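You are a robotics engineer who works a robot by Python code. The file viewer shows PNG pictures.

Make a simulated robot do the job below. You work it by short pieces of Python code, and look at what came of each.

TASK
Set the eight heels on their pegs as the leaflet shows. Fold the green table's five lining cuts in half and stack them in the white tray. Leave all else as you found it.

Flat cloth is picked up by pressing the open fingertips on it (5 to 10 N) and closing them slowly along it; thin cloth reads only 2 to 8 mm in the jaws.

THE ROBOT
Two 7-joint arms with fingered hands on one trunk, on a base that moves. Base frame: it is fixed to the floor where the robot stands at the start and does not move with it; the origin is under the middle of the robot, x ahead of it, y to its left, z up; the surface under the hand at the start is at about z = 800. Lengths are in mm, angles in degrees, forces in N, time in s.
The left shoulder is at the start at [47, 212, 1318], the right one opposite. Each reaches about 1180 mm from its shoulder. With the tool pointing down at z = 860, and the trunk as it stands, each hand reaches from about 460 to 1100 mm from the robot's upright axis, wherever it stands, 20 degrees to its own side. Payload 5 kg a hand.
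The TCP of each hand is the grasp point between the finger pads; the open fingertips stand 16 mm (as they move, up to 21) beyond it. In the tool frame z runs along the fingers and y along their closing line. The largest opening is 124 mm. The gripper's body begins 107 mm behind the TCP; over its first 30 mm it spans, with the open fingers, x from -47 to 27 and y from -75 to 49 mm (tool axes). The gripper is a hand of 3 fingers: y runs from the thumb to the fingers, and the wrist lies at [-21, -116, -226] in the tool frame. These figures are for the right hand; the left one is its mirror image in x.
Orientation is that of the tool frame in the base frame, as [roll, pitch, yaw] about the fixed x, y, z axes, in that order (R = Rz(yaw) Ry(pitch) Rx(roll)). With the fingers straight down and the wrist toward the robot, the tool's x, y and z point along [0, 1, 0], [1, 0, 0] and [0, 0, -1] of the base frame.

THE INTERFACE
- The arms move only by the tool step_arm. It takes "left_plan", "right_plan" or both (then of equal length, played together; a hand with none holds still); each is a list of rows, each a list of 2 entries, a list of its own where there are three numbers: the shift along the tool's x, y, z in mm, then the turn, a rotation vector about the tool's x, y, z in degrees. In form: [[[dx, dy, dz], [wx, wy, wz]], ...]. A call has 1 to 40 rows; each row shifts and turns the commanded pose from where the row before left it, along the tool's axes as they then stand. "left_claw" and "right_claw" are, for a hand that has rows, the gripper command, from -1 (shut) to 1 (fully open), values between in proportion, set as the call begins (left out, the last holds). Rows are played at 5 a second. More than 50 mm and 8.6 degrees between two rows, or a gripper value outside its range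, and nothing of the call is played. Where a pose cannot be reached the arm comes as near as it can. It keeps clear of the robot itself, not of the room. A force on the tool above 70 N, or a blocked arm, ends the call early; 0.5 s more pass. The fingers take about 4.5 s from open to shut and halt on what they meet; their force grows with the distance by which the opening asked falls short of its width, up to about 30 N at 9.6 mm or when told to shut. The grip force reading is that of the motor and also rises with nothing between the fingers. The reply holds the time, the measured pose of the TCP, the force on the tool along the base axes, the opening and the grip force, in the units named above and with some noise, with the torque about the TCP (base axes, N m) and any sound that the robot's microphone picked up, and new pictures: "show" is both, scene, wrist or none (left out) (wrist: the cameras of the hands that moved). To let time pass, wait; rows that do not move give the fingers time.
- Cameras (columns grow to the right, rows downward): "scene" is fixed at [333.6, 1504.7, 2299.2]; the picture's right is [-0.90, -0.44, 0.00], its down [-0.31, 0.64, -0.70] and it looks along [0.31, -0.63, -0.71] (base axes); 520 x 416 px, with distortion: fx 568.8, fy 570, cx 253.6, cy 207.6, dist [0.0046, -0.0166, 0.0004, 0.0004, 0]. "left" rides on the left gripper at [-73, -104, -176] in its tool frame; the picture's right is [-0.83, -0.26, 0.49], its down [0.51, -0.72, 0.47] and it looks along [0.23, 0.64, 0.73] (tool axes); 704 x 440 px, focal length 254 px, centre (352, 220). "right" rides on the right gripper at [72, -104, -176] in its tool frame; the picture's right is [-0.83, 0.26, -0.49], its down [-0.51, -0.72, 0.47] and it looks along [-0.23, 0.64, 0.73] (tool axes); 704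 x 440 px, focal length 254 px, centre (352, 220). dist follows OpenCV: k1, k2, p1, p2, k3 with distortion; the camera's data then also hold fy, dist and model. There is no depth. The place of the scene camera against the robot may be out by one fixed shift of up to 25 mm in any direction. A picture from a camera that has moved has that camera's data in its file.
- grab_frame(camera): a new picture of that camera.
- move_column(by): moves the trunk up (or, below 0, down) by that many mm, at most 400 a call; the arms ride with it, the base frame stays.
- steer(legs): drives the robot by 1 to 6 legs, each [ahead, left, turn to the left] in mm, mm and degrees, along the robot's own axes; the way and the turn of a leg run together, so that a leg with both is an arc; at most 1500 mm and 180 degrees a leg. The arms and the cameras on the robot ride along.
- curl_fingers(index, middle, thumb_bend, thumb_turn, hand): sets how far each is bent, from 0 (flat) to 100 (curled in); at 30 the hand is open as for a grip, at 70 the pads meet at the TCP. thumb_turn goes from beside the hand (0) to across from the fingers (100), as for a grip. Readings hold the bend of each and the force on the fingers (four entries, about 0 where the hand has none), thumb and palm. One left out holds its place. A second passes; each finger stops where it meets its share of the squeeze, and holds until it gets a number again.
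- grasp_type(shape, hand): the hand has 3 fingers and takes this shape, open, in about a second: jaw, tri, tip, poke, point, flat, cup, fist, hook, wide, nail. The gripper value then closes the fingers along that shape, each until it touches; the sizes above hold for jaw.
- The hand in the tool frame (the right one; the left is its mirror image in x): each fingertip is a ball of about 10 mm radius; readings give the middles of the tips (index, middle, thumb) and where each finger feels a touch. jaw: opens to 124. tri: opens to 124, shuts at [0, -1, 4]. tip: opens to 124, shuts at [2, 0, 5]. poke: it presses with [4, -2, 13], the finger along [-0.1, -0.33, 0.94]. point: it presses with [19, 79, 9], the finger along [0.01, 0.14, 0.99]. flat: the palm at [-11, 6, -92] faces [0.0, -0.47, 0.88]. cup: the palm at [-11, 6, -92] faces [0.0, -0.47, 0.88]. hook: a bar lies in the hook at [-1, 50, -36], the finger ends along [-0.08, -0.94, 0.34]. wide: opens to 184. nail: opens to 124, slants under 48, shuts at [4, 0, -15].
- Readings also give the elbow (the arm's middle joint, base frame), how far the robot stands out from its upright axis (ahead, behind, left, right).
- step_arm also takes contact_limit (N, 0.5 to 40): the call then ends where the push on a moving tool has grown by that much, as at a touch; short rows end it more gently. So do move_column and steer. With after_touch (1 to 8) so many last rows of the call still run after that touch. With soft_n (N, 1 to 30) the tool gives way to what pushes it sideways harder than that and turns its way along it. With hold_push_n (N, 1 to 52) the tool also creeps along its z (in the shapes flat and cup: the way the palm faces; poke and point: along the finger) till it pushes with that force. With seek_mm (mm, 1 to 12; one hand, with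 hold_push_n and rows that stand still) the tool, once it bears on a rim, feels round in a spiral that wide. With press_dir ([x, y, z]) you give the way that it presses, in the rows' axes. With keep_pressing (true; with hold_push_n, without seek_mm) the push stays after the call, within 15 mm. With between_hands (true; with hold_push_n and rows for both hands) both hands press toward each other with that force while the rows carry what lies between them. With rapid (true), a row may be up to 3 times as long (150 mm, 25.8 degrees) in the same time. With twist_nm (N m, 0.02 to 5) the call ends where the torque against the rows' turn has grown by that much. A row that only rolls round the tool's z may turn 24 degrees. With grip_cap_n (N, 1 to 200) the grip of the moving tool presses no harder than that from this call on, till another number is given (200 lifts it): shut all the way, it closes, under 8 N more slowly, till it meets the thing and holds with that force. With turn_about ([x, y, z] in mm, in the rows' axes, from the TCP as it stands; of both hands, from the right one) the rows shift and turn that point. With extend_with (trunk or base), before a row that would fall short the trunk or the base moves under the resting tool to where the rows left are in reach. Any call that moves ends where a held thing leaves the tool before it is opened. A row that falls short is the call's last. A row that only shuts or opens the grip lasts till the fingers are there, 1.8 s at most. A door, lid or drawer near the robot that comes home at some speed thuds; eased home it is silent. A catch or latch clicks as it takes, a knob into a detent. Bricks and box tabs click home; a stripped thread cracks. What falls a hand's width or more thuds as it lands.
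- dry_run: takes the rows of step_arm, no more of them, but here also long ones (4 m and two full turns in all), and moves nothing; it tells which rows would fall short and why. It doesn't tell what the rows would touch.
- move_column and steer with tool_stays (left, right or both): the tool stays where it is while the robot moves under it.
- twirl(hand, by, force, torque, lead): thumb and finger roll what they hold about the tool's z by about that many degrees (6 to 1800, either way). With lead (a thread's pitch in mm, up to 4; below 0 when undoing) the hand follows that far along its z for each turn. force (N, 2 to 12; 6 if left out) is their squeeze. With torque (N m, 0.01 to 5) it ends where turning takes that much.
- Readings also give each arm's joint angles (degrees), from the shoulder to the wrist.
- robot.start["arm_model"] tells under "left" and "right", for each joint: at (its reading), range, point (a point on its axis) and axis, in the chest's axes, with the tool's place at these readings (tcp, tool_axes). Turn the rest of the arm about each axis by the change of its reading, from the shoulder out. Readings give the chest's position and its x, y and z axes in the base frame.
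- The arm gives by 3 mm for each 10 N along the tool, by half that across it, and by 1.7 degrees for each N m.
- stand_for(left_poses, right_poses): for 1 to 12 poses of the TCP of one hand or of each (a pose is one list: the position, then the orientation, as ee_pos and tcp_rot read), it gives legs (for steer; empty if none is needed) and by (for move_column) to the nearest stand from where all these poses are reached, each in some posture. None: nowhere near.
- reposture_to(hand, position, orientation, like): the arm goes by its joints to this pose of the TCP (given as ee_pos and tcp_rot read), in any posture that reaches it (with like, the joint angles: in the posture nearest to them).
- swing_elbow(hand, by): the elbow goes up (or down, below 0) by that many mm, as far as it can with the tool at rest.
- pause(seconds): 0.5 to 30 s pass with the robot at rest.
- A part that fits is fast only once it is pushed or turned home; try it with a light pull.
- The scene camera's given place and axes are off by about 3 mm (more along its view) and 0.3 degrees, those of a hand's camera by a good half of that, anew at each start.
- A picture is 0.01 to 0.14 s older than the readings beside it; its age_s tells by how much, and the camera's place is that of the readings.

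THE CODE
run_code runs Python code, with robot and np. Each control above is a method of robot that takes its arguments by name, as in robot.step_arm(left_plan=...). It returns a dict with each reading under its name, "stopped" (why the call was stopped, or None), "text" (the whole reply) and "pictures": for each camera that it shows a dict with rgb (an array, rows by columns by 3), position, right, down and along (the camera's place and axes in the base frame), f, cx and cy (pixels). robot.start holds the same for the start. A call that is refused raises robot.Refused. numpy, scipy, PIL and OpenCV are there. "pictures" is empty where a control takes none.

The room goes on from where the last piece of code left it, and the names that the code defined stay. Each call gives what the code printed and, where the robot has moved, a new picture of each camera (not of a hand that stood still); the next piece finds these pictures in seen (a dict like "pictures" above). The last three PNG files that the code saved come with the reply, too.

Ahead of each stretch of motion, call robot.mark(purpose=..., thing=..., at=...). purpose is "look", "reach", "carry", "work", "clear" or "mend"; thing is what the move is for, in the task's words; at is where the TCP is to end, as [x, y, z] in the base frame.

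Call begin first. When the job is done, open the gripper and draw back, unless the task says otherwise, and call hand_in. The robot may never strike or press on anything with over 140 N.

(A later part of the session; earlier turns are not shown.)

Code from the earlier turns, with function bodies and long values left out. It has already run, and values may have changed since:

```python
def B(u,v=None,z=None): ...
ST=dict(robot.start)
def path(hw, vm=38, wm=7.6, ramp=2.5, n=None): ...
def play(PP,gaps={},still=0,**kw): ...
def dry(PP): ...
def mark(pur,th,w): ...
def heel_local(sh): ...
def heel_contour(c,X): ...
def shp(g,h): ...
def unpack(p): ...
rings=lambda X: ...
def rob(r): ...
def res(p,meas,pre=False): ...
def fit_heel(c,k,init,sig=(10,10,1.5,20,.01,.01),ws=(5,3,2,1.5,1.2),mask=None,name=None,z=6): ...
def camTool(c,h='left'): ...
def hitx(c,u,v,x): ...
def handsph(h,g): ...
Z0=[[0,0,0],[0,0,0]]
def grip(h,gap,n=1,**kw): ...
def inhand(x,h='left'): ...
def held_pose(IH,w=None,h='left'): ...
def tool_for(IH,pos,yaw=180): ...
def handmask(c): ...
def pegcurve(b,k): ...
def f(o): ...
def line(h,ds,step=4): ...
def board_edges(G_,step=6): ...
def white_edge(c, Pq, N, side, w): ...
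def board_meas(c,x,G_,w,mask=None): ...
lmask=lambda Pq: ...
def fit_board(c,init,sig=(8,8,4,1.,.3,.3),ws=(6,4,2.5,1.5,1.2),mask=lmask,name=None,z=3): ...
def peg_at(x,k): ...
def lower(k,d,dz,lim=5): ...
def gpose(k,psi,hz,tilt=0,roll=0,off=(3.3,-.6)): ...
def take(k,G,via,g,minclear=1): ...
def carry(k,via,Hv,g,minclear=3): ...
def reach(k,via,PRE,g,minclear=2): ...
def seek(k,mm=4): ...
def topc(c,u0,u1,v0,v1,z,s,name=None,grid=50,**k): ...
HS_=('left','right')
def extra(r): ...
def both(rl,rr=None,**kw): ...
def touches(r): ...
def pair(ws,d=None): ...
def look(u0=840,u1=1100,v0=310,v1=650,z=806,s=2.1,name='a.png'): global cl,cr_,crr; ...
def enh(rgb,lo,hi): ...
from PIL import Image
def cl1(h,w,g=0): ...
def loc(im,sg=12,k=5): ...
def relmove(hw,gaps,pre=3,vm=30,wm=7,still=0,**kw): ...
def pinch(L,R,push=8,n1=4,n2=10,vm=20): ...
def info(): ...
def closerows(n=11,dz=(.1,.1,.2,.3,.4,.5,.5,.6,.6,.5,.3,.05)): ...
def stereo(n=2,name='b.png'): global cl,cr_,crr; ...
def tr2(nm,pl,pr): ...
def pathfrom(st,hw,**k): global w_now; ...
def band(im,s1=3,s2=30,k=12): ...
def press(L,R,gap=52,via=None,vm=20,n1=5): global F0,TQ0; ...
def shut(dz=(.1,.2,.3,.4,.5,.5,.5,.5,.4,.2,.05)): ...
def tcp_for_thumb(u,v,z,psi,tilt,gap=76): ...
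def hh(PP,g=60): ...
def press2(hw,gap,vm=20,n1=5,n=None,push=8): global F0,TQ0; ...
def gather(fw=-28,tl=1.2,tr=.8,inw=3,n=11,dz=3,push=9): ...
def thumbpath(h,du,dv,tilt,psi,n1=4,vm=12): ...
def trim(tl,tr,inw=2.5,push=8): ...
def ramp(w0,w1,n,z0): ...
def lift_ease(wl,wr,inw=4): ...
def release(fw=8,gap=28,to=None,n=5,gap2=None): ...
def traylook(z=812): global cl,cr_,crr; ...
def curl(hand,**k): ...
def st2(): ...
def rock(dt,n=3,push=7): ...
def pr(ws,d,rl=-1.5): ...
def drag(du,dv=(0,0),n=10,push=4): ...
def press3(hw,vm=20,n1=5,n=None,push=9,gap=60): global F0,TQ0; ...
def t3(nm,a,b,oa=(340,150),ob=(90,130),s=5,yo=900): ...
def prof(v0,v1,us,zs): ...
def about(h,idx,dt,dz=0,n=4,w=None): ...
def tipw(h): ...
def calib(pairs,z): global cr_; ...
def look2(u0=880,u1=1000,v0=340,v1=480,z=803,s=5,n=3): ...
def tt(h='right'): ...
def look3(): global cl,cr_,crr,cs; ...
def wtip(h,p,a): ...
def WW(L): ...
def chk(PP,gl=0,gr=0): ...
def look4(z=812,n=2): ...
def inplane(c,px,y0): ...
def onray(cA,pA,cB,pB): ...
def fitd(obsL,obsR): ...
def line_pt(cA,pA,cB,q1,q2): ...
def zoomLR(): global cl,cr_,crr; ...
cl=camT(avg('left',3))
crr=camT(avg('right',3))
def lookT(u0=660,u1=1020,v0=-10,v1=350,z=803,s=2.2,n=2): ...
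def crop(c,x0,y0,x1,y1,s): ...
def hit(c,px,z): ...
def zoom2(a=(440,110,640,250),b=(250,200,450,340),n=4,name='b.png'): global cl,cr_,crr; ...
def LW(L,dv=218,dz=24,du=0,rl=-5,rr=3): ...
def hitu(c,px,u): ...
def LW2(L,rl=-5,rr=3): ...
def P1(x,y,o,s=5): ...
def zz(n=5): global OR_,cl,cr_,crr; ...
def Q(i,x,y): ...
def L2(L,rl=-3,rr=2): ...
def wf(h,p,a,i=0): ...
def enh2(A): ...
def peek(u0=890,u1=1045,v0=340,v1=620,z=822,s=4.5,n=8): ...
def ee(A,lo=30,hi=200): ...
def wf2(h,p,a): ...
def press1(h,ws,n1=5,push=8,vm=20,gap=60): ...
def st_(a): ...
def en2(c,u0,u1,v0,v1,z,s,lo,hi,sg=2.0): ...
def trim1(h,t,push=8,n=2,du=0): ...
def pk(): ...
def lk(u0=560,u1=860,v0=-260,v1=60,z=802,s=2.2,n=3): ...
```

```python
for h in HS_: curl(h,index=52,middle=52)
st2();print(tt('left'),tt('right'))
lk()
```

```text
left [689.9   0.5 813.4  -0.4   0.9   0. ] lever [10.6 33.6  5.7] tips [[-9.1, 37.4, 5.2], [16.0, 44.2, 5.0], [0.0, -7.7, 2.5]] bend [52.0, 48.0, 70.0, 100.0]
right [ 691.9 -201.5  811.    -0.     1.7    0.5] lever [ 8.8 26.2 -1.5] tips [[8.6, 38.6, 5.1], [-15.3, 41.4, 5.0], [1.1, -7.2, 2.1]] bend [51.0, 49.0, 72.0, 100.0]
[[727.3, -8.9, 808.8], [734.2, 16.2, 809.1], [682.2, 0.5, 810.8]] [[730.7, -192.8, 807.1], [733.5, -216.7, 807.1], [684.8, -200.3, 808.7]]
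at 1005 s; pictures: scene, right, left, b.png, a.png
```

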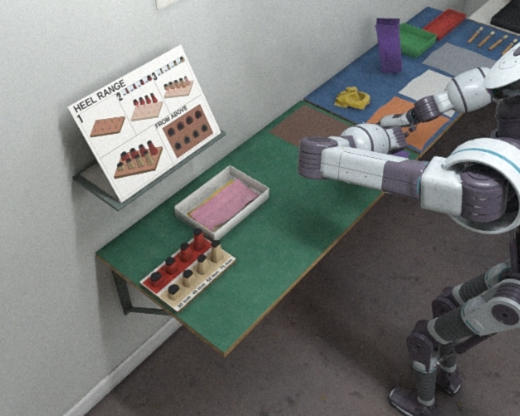

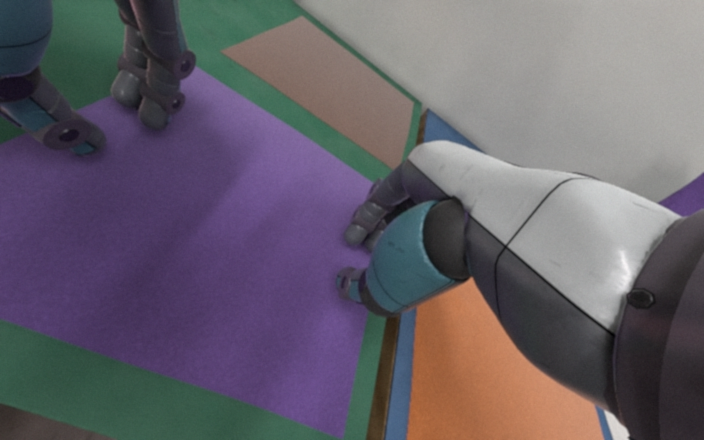

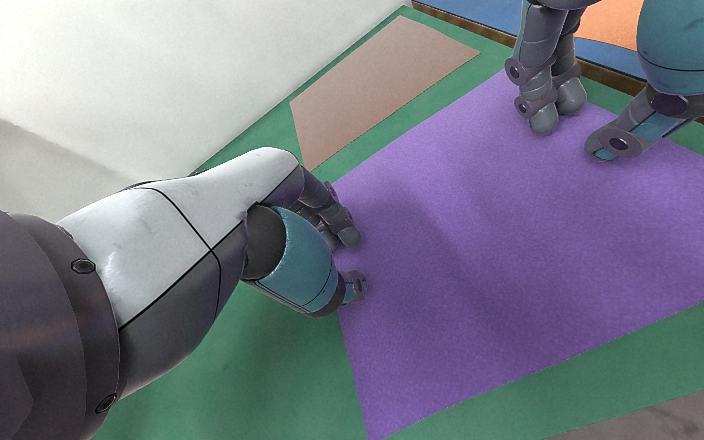

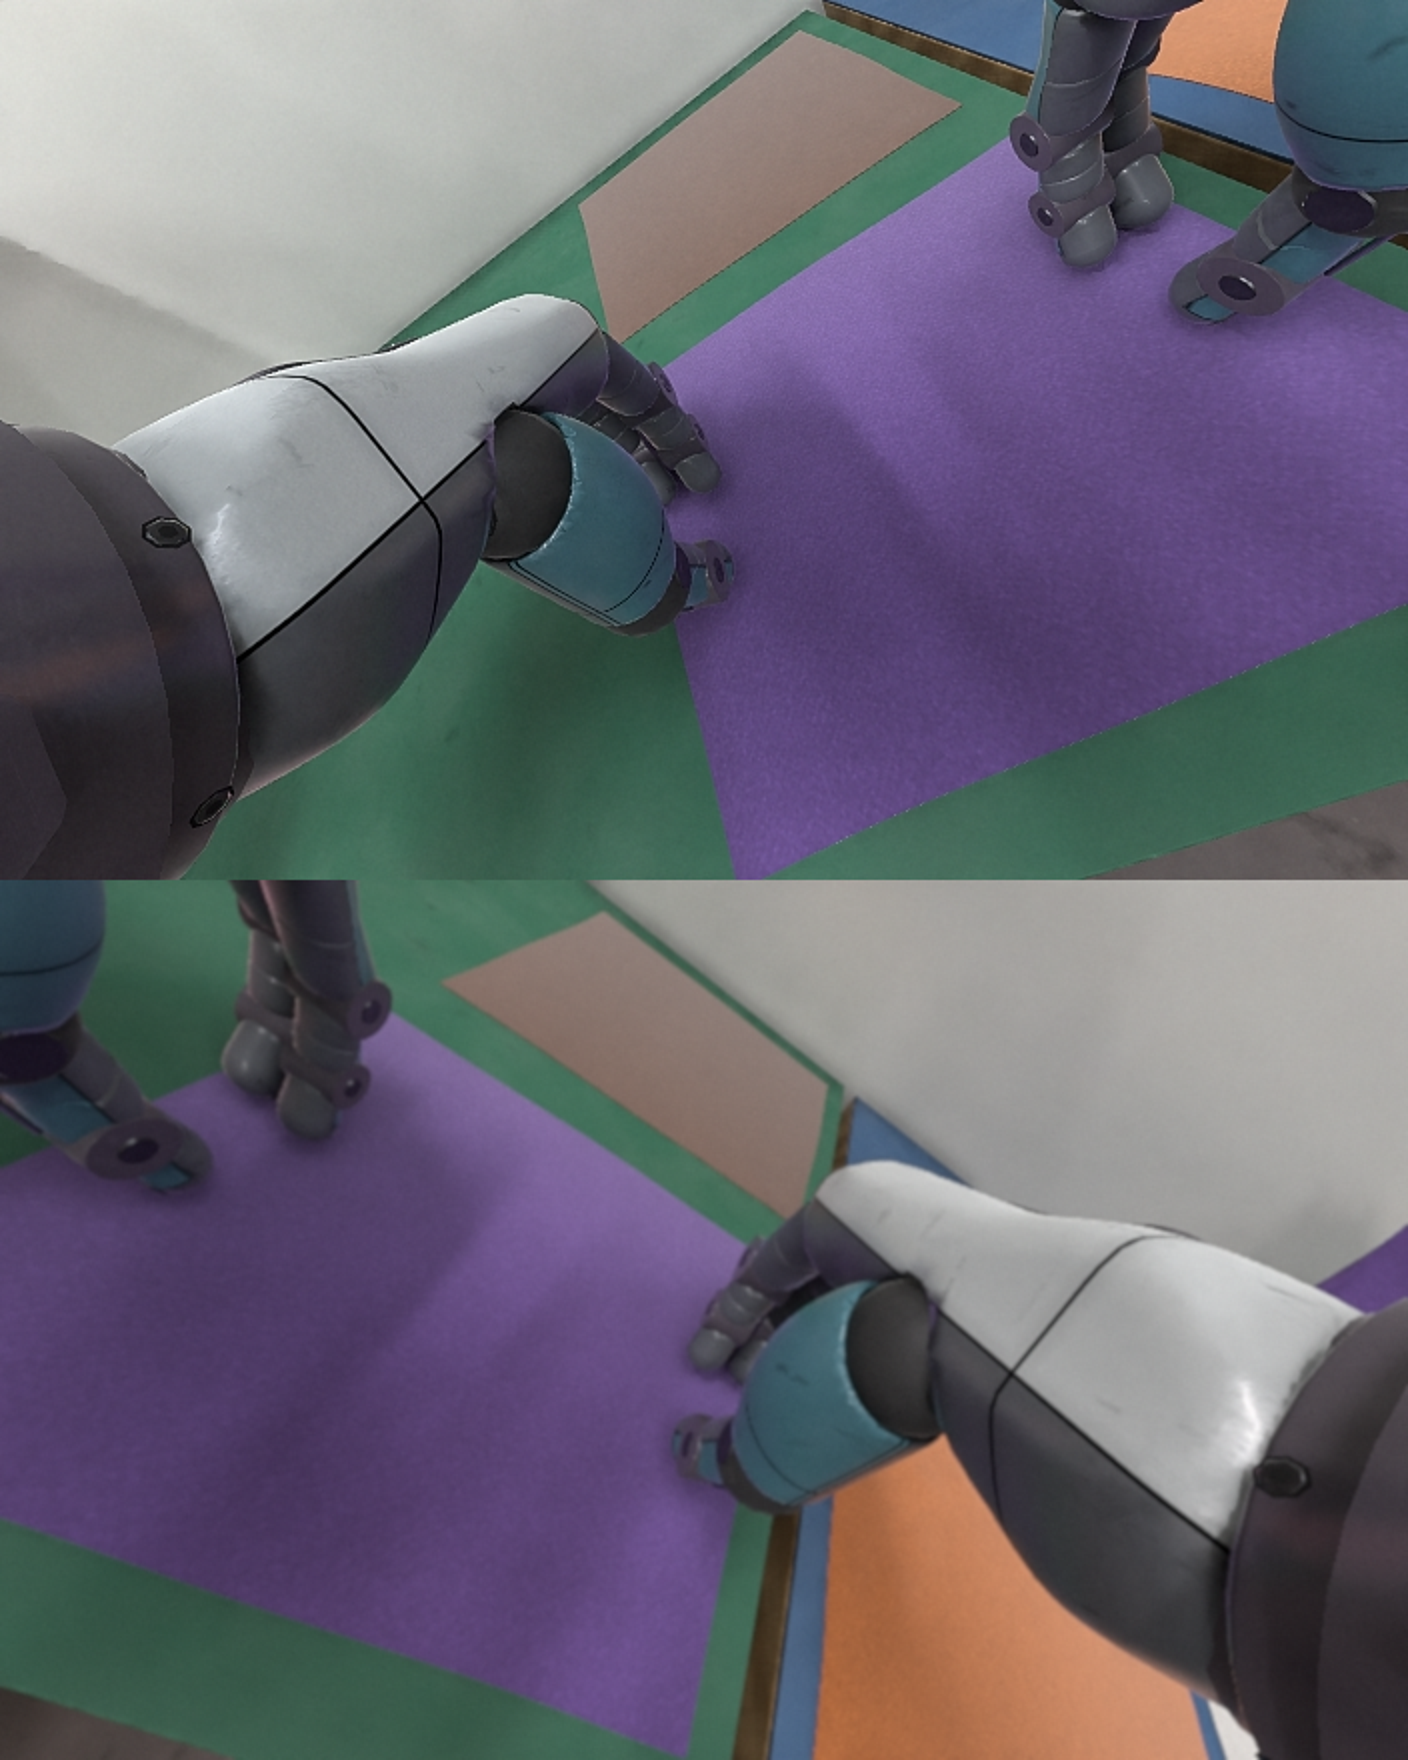

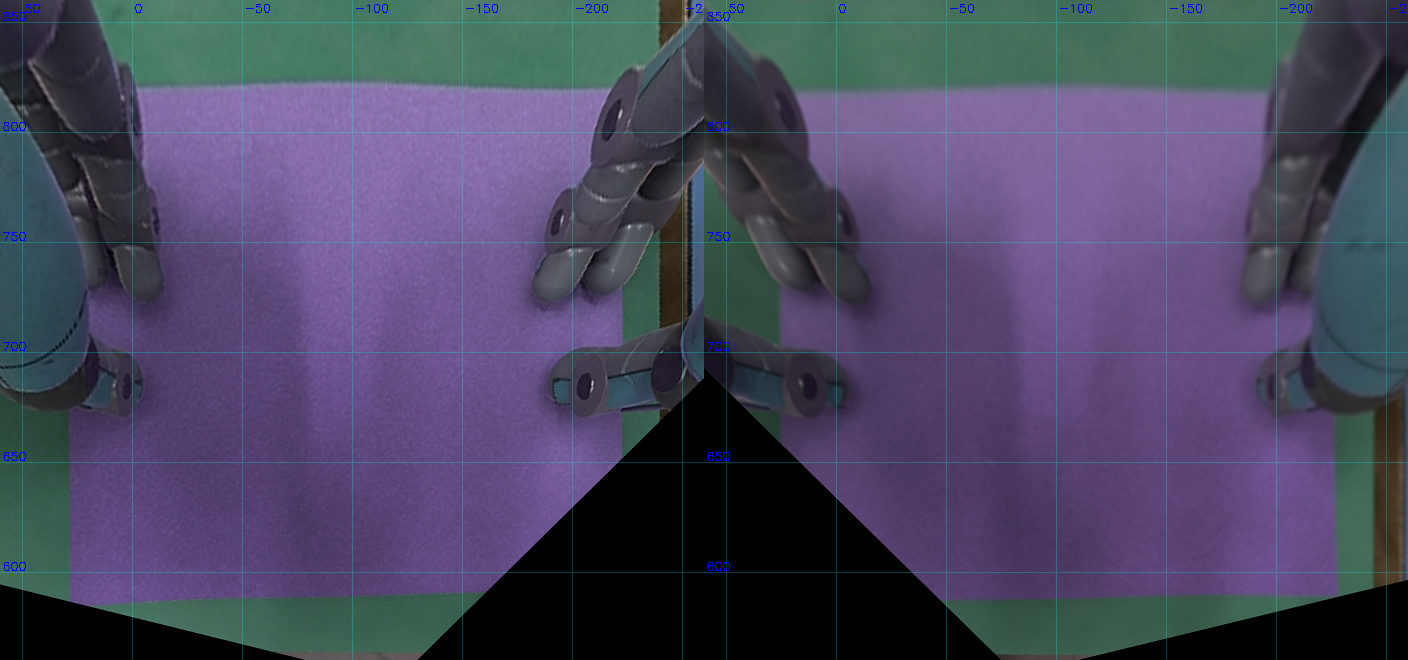

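```python
for h in HS_: curl(h,index=62,middle=62)
st2();print(tt('left'),tt('right'))
lk()
```

```text
left [691.    0.5 815.2  -0.5   1.4   0.1] lever [13.9 44.2 12.8] tips [[-9.0, 21.3, 5.3], [16.0, 40.0, 7.4], [-0.4, -12.4, 3.6]] bend [61.0, 50.0, 71.0, 100.0]
right [ 692.7 -201.1  812.1    0.1    1.9    0.3] lever [ 10.4  25.5 -10.3] tips [[9.4, 21.7, 4.9], [-16.2, 30.2, 6.3], [-0.3, -10.6, 3.0]] bend [62.0, 56.0, 69.0, 100.0]
[[712.3, -8.7, 810.4], [731.3, 16.1, 808.8], [678.7, 0.2, 811.3]] [[714.5, -191.6, 808.0], [723.1, -217.2, 806.7], [682.2, -201.4, 808.7]]
at 1008 s; pictures: scene, right, left, b.png, a.png
```

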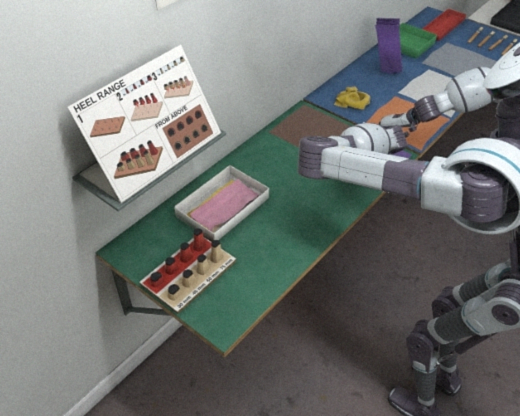

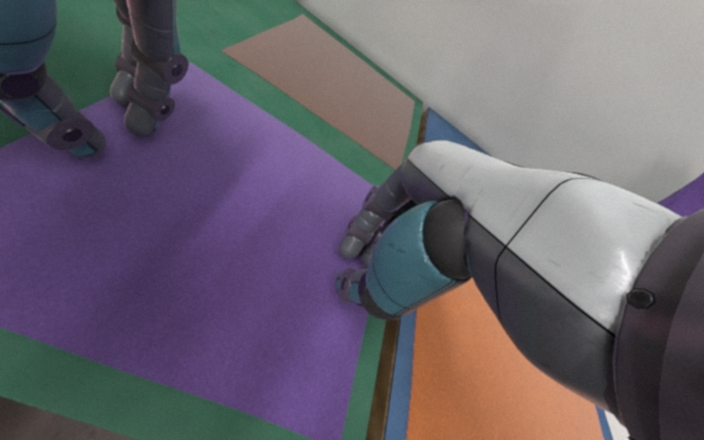

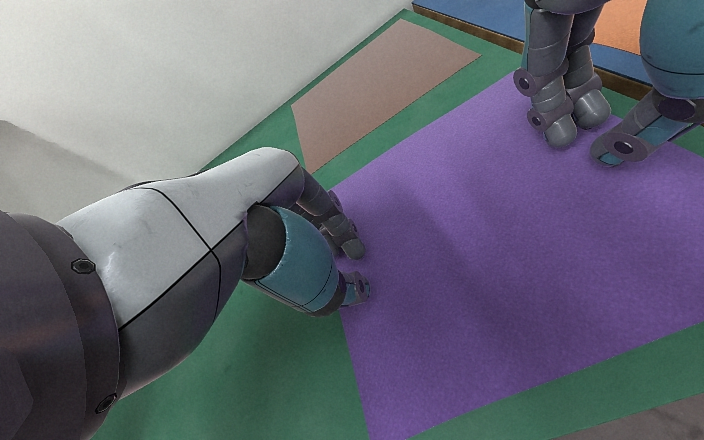

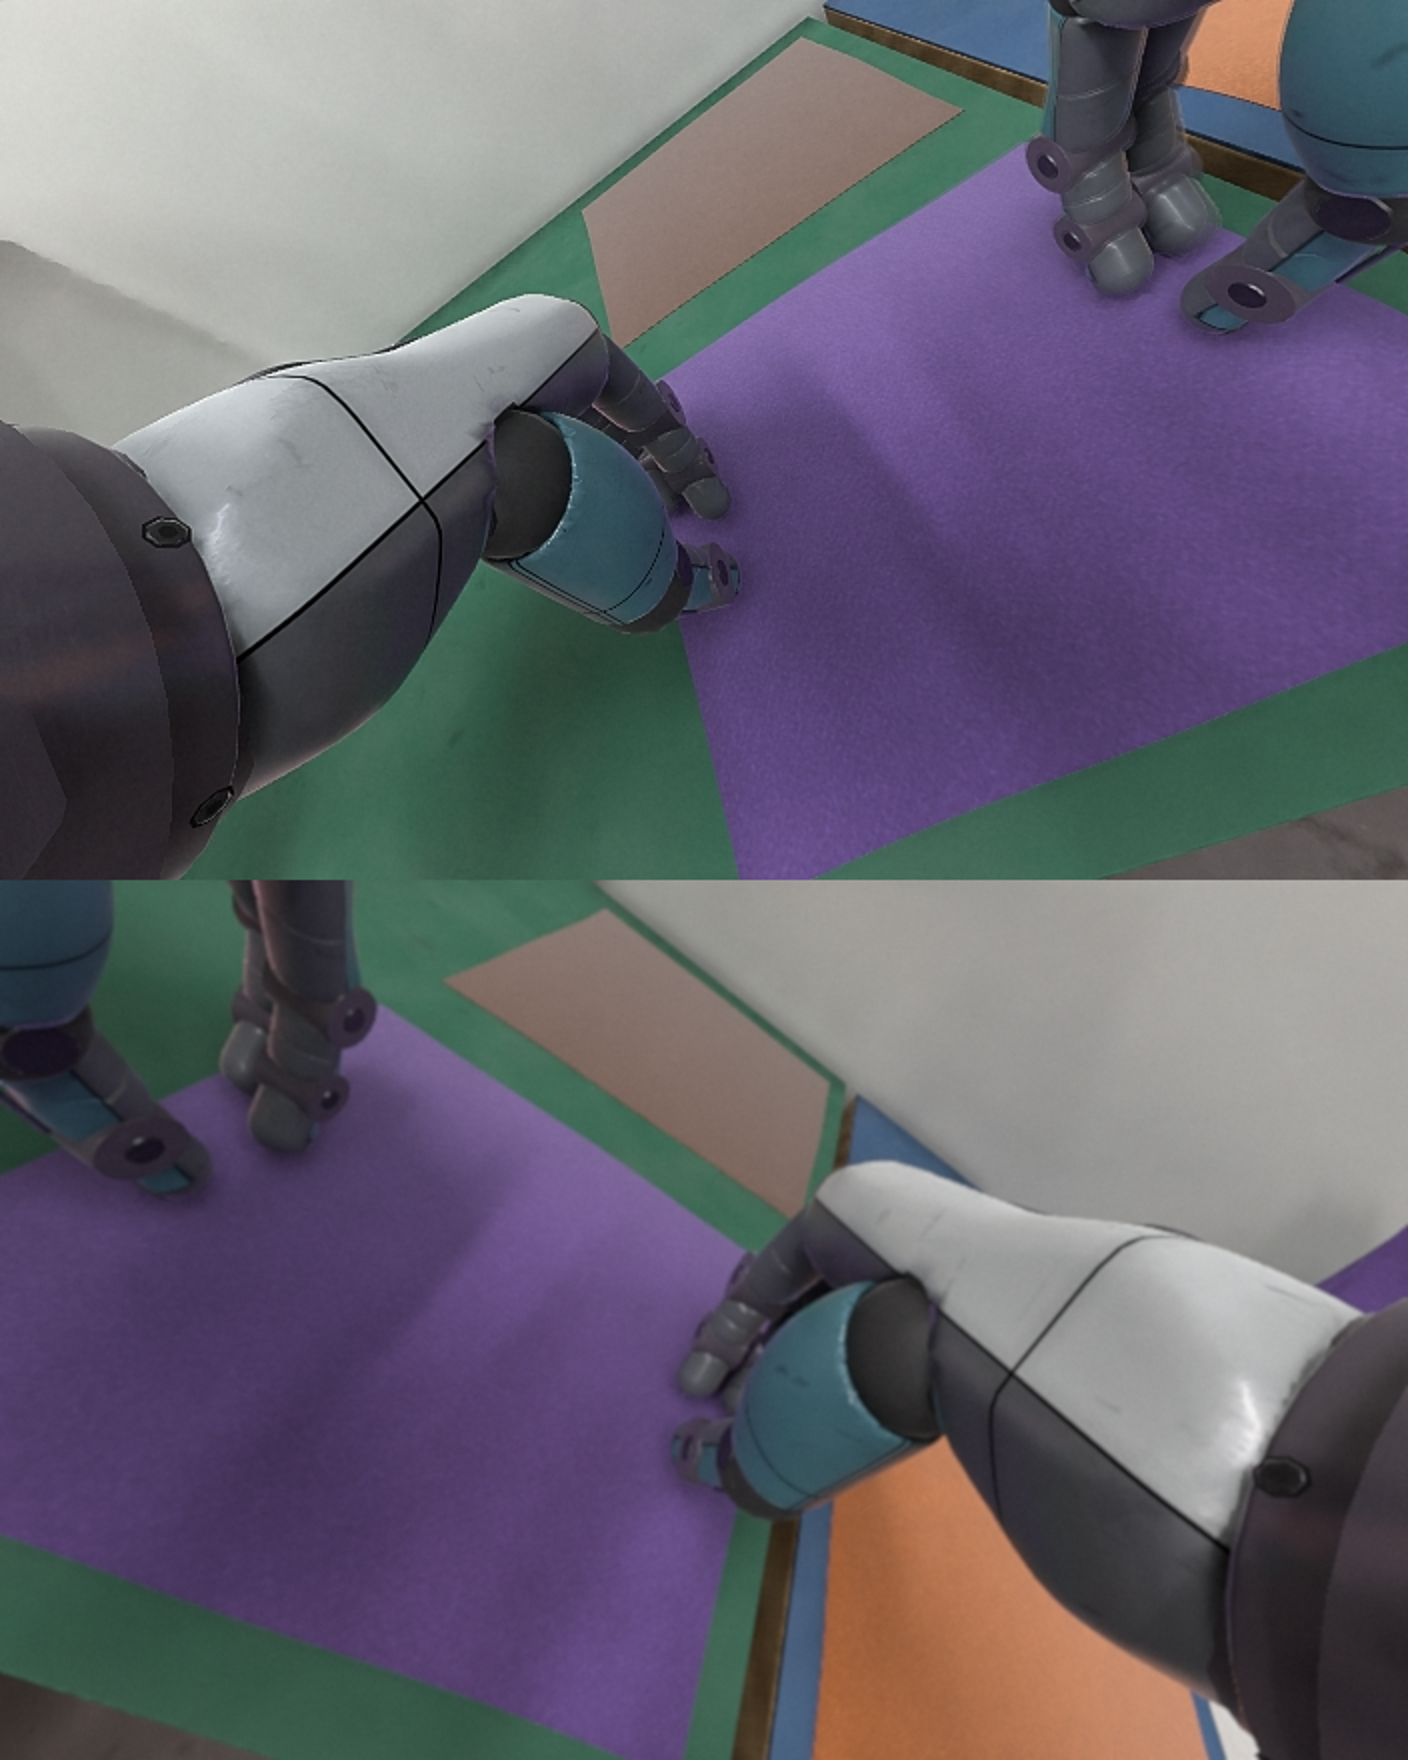

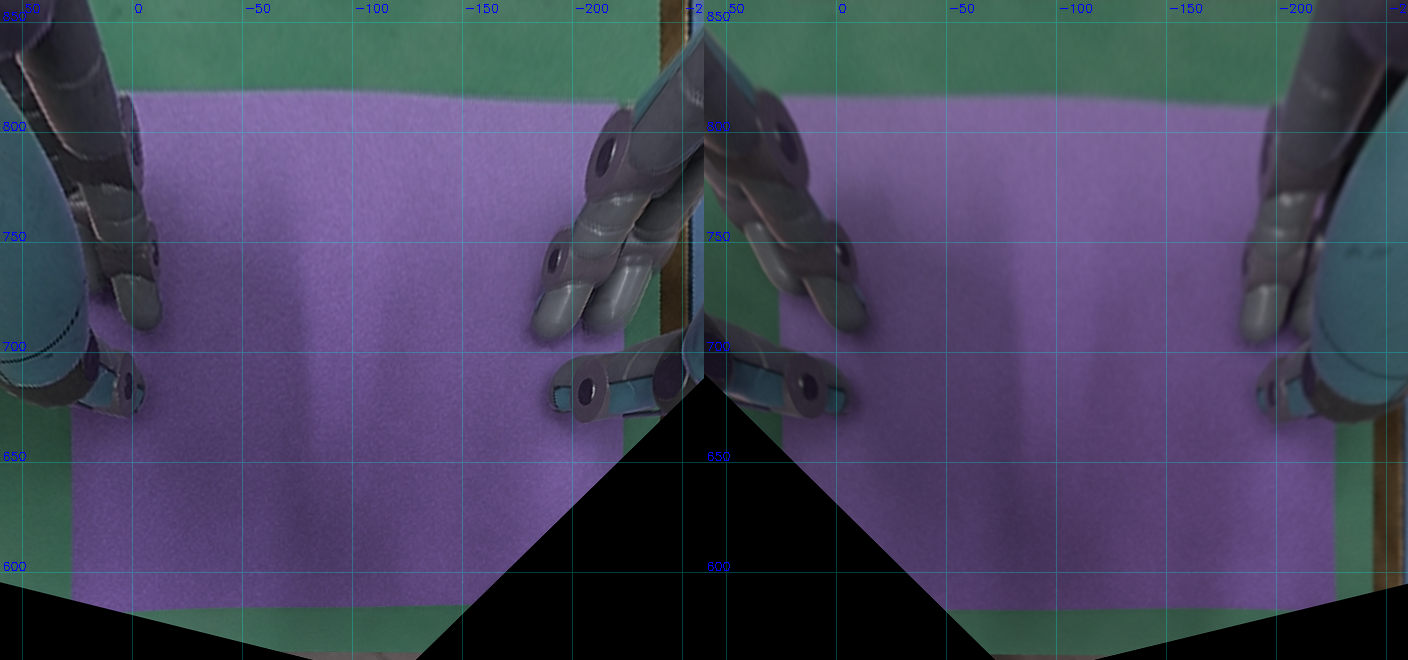

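```python
both([Z0]*3,hold_push_n=6.5);st2()
for h in HS_: curl(h,index=62,middle=63)
st2();print(tt('left'),tt('right'))
lk()
```

```text
STOPPED: stopped in row 3 (left hand): the held thing left the tool; the commanded pose is now the measured one
t 1009.1 left [689.6  -0.  816.8  -0.5   1.1   0.1] F [ 0.1 -0.4  0.1] gap 20.3 grip 0.0 ff [0.1, 0.0, 0.1, 0.0, 0.0, 0.0] q [  96.    8. -112.  104.   33.  -82.  111.] el [ 624.  432. 1199.]
t 1009.1 right [ 690.8 -201.2  813.1   -0.2    1.2    0.7] F [-0.2 -0.3  0.5] gap 24.9 grip 0.1 ff [0.0, 0.1, 0.0, 0.1, 0.3, 0.1] q [ 76.  77. -92. 118.  26. -42.  71.] el [ 274. -481. 1243.]
['stopped in row 3 (left hand): the held thing left the tool; the commanded pose is now the measured one']
left [689.6  -0.  816.8  -0.5   1.1   0.1] lever [  -0.1 -121.7   72. ] tips [[-9.0, 21.3, 5.3], [14.6, 23.0, 4.9], [-0.4, -12.4, 3.6]] bend [61.0, 61.0, 71.0, 100.0]
right [ 690.8 -201.2  813.1   -0.2    1.2    0.7] lever [ 0.7 -3.9 72.7] tips [[9.4, 21.7, 4.9], [-16.6, 22.0, 5.2], [-3.9, -17.0, 3.9]] bend [62.0, 62.0, 68.0, 100.0]
left [689.7   0.1 816.1  -0.4   0.9   0. ] lever [ -0.1 -49.7 193.7] tips [[-9.0, 21.3, 5.3], [15.5, 20.9, 6.2], [-0.4, -12.4, 3.6]] bend [61.0, 62.0, 70.0, 100.0]
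right [ 691.1 -200.7  812.8   -0.2    1.1    0.7] lever [  1.5 -11.1 -37.3] tips [[9.4, 21.7, 4.9], [-16.1, 20.7, 5.1], [0.1, -12.7, 3.2]] bend [62.0, 63.0, 69.0, 100.0]
[[711.1, -9.0, 811.1], [710.8, 15.5, 810.2], [677.4, -0.2, 812.3]] [[713.0, -191.4, 808.4], [711.9, -216.8, 807.9], [678.5, -200.5, 809.4]]
at 1011 s; pictures: scene, b.png, a.png
```

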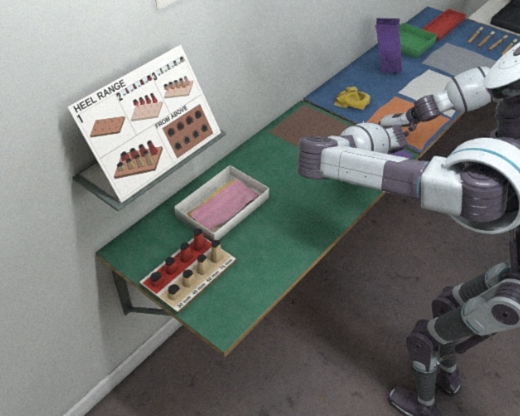

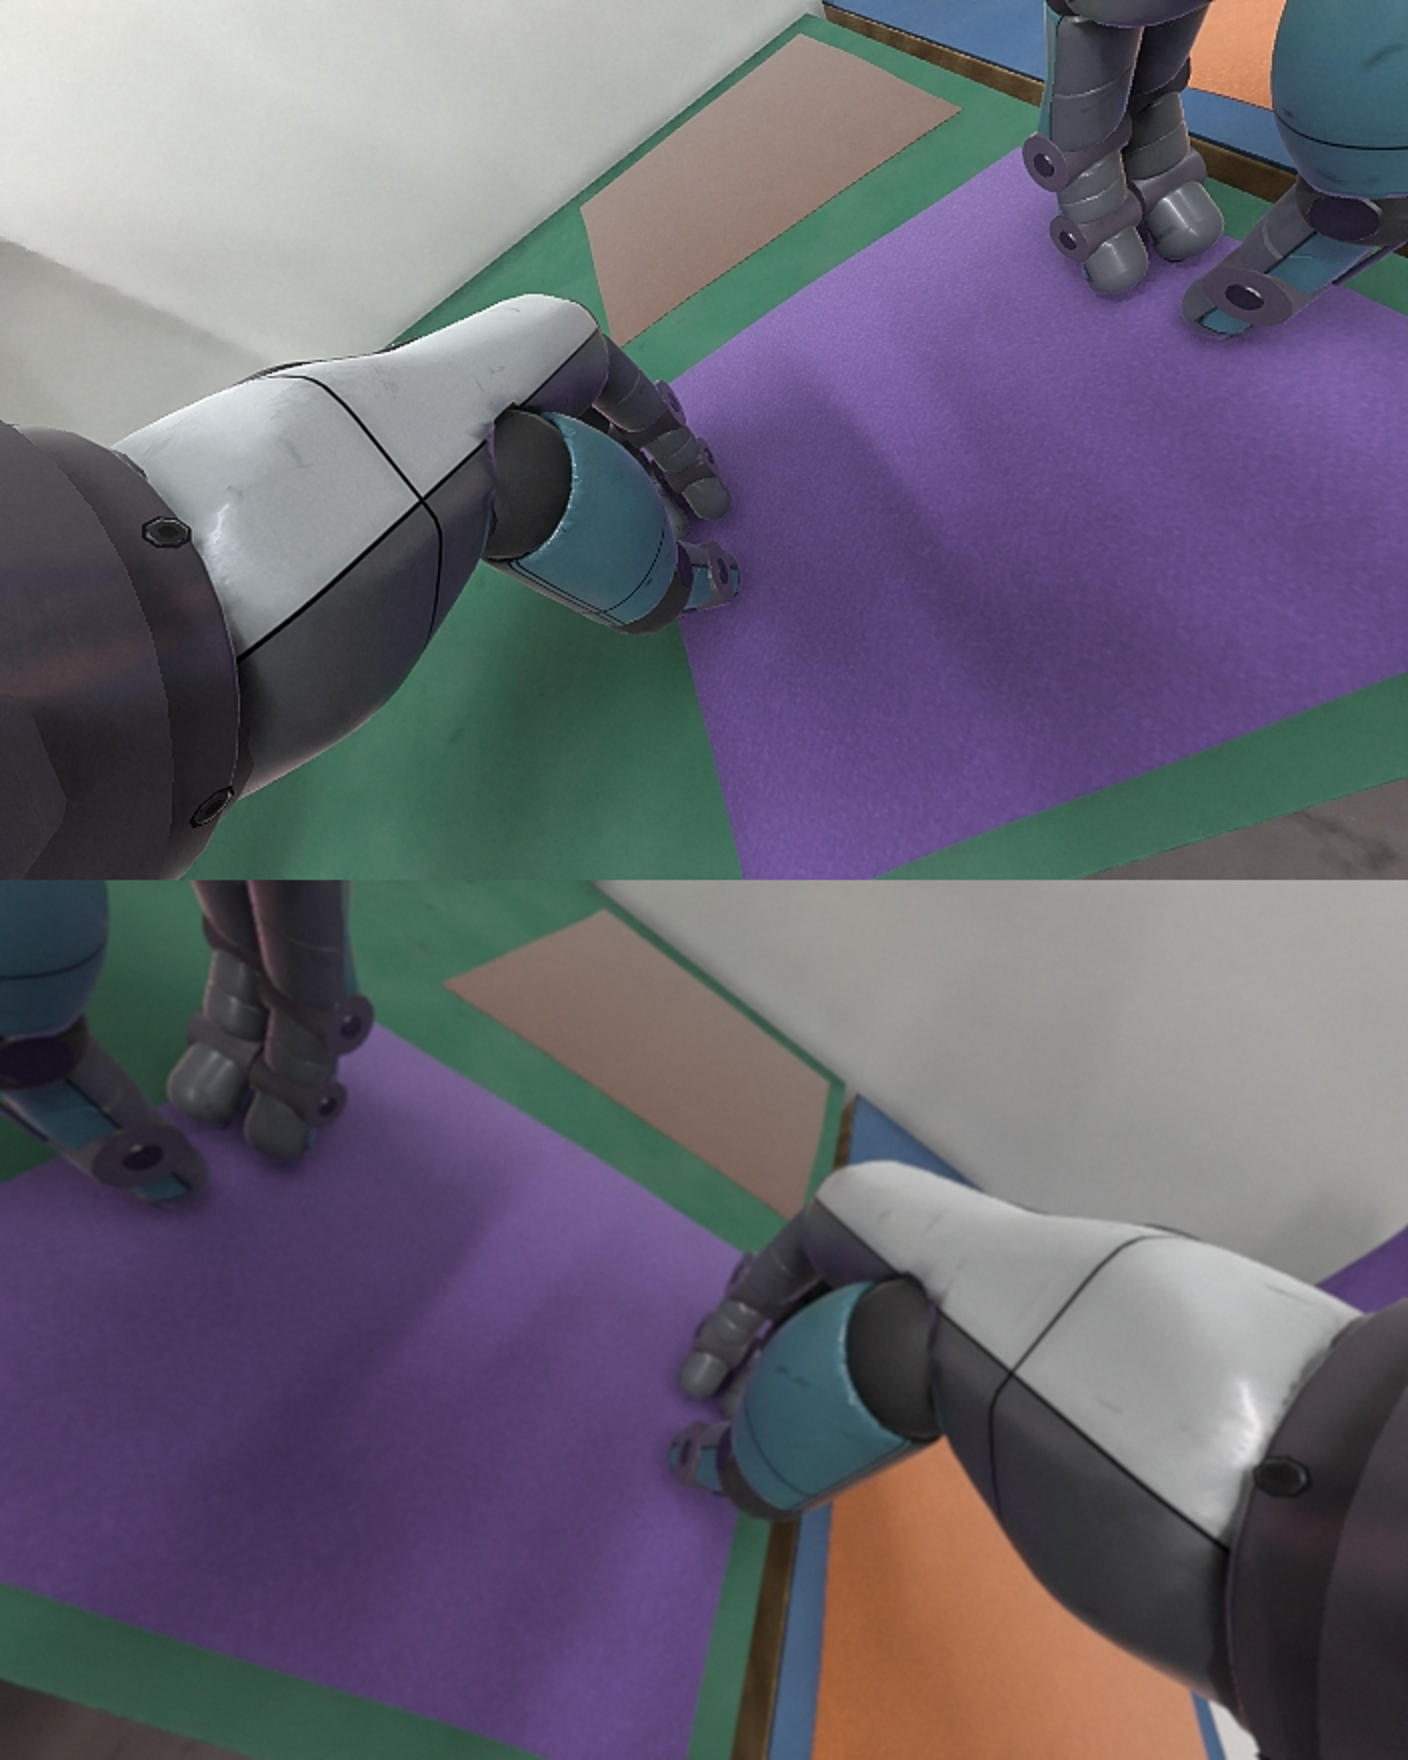

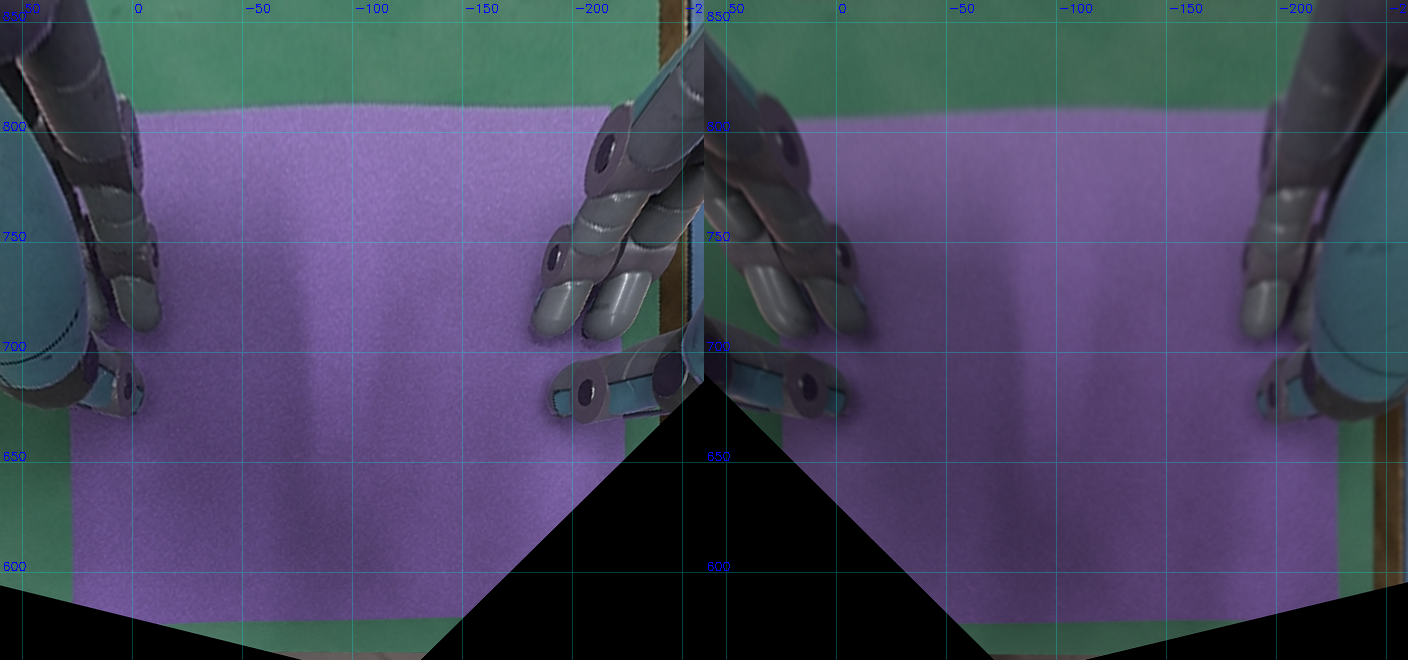

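```python
robot.mark(purpose='mend',thing='purple lining cut',at=B([670,0.5,814]).tolist())
PP=path({'left':[[688,0,823,0,0.7,0.5],[670,0,824,0,0.5,1.0]],'right':[[689,-201,820,0,0.8,0],[672.5,-201.5,821,0,0.5,-0.8]]},vm=10)
print(chk(PP,60,60));r=play(PP)
if r.get('stopped'): play(path({h:[PP[h][-1]] for h in PP},vm=10))
for h in HS_: curl(h,index=40,middle=40,thumb_bend=69)
press3({'left':[[670,0,819,0,0.5,1.0]],'right':[[672.5,-201.5,816,0,0.5,-0.8]]},vm=10,n1=5,push=7)
print(tt('left'),tt('right'))
lk()
```

```text
every row is in reach
left fingertips at the last pose, as now bent (base frame): [[668.0, -181.0, 818.0], [673.0, -157.0, 819.0], [637.0, -164.0, 819.0]]
right fingertips at the last pose, as now bent (base frame): [[625.0, -360.0, 815.0], [618.0, -384.0, 816.0], [590.0, -360.0, 817.0]]
left 6 rows; ik err 0.0; q [  96.    7. -112.  106.   34.  -85.  112.] hand-table -1@0;
right 6 rows; ik err 0.0; q [ 76.  79. -93. 120.  26. -45.  71.] hand-table -4@0;
hh (np.float64(27.8), 6) min 270.0
(True, np.float64(269.9718779634573), np.float64(27.8))
t 1012.7 left [669.5  -0.2 823.7  -0.    0.4   0.9] F [ 0.3 -0.3  0.1] gap 20.3 grip 0.1 ff [0.1, 0.0, 0.0, 0.1, 0.1, 0.1] q [  96.    7. -112.  106.   34.  -85.  112.] el [ 623.  428. 1198.]
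t 1012.7 right [ 672.3 -201.9  819.8   -0.1    0.7   -0.6] F [-0.1 -0.2  0.1] gap 20.3 grip 0.1 ff [0.0, 0.0, 0.0, 0.0, 0.1, 0.0] q [ 76.  79. -92. 120.  25. -45.  71.] el [ 263. -485. 1249.]
["left joints allow a turn about the tool's z of: [90.0, -80.0]", "right joints allow a turn about the tool's z of: [120.0, -30.0]"]
left 3 rows; ik err 0.0; q [  95.    7. -112.  106.   34.  -85.  112.] hand-table 3@3;
right 3 rows; ik err 0.0; q [ 76.  79. -92. 120.  25. -45.  71.] hand-table -0@3;
t 1016.3 left [670.3  -0.  819.   -0.    0.4   0.9] F [ 0.8 -0.6  0.1] gap 52.2 grip 0.1 ff [0.0, 0.0, 0.0, 0.1, 0.0, 0.0] q [  96.    7. -112.  105.   34.  -84.  112.] el [ 624.  426. 1198.]
t 1016.3 right [ 672.2 -201.6  816.2    0.4    0.3   -0.9] F [-0.1 -0.3  0.2] gap 53.1 grip 0.2 ff [0.1, 0.0, 0.0, 0.0, 0.1, 0.0] q [ 76.  78. -92. 120.  26. -44.  70.] el [ 266. -483. 1248.]
["left joints allow a turn about the tool's z of: [90.0, -80.0]", "right joints allow a turn about the tool's z of: [120.0, -30.0]"]
t 1017.9 left [670.    0.  812.6  -0.1   0.9   1.1] F [-0.4 -0.5  4.5] gap 50.2 grip 0.0 ff [0.0, 0.0, 0.0, 0.1, 0.0, 0.0] q [  95.    7. -113.  105.   33.  -84.  112.] el [ 622.  425. 1193.]
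t 1017.9 right [ 672.  -201.6  810.5    0.4    0.5   -1. ] F [-0.5  0.3  4. ] gap 47.6 grip 0.0 ff [0.0, 0.0, 0.0, 0.1, 0.0, 0.0] q [ 75.  78. -92. 119.  24. -44.  71.] el [ 266. -483. 1245.]
left [670.    0.  812.6  -0.1   0.9   1.1] lever [ 4.4 77.2  1. ] tips [[-8.8, 56.2, 4.9], [16.1, 55.1, 3.6], [-1.2, -9.3, 1.1]] bend [40.0, 41.0, 66.0, 100.0]
right [ 672.  -201.6  810.5    0.4    0.5   -1. ] lever [  3.8  63.9 -16.2] tips [[9.1, 56.1, 5.6], [-15.7, 55.9, 4.4], [0.3, -5.6, -0.3]] bend [40.0, 40.0, 65.0, 100.0]
[[726.3, -8.8, 808.4], [725.2, 16.1, 810.2], [660.8, -1.1, 811.3]] [[728.1, -192.2, 805.2], [728.1, -217.0, 806.9], [666.4, -201.3, 810.7]]
at 1018 s; pictures: scene, right, left, b.png, a.png
```

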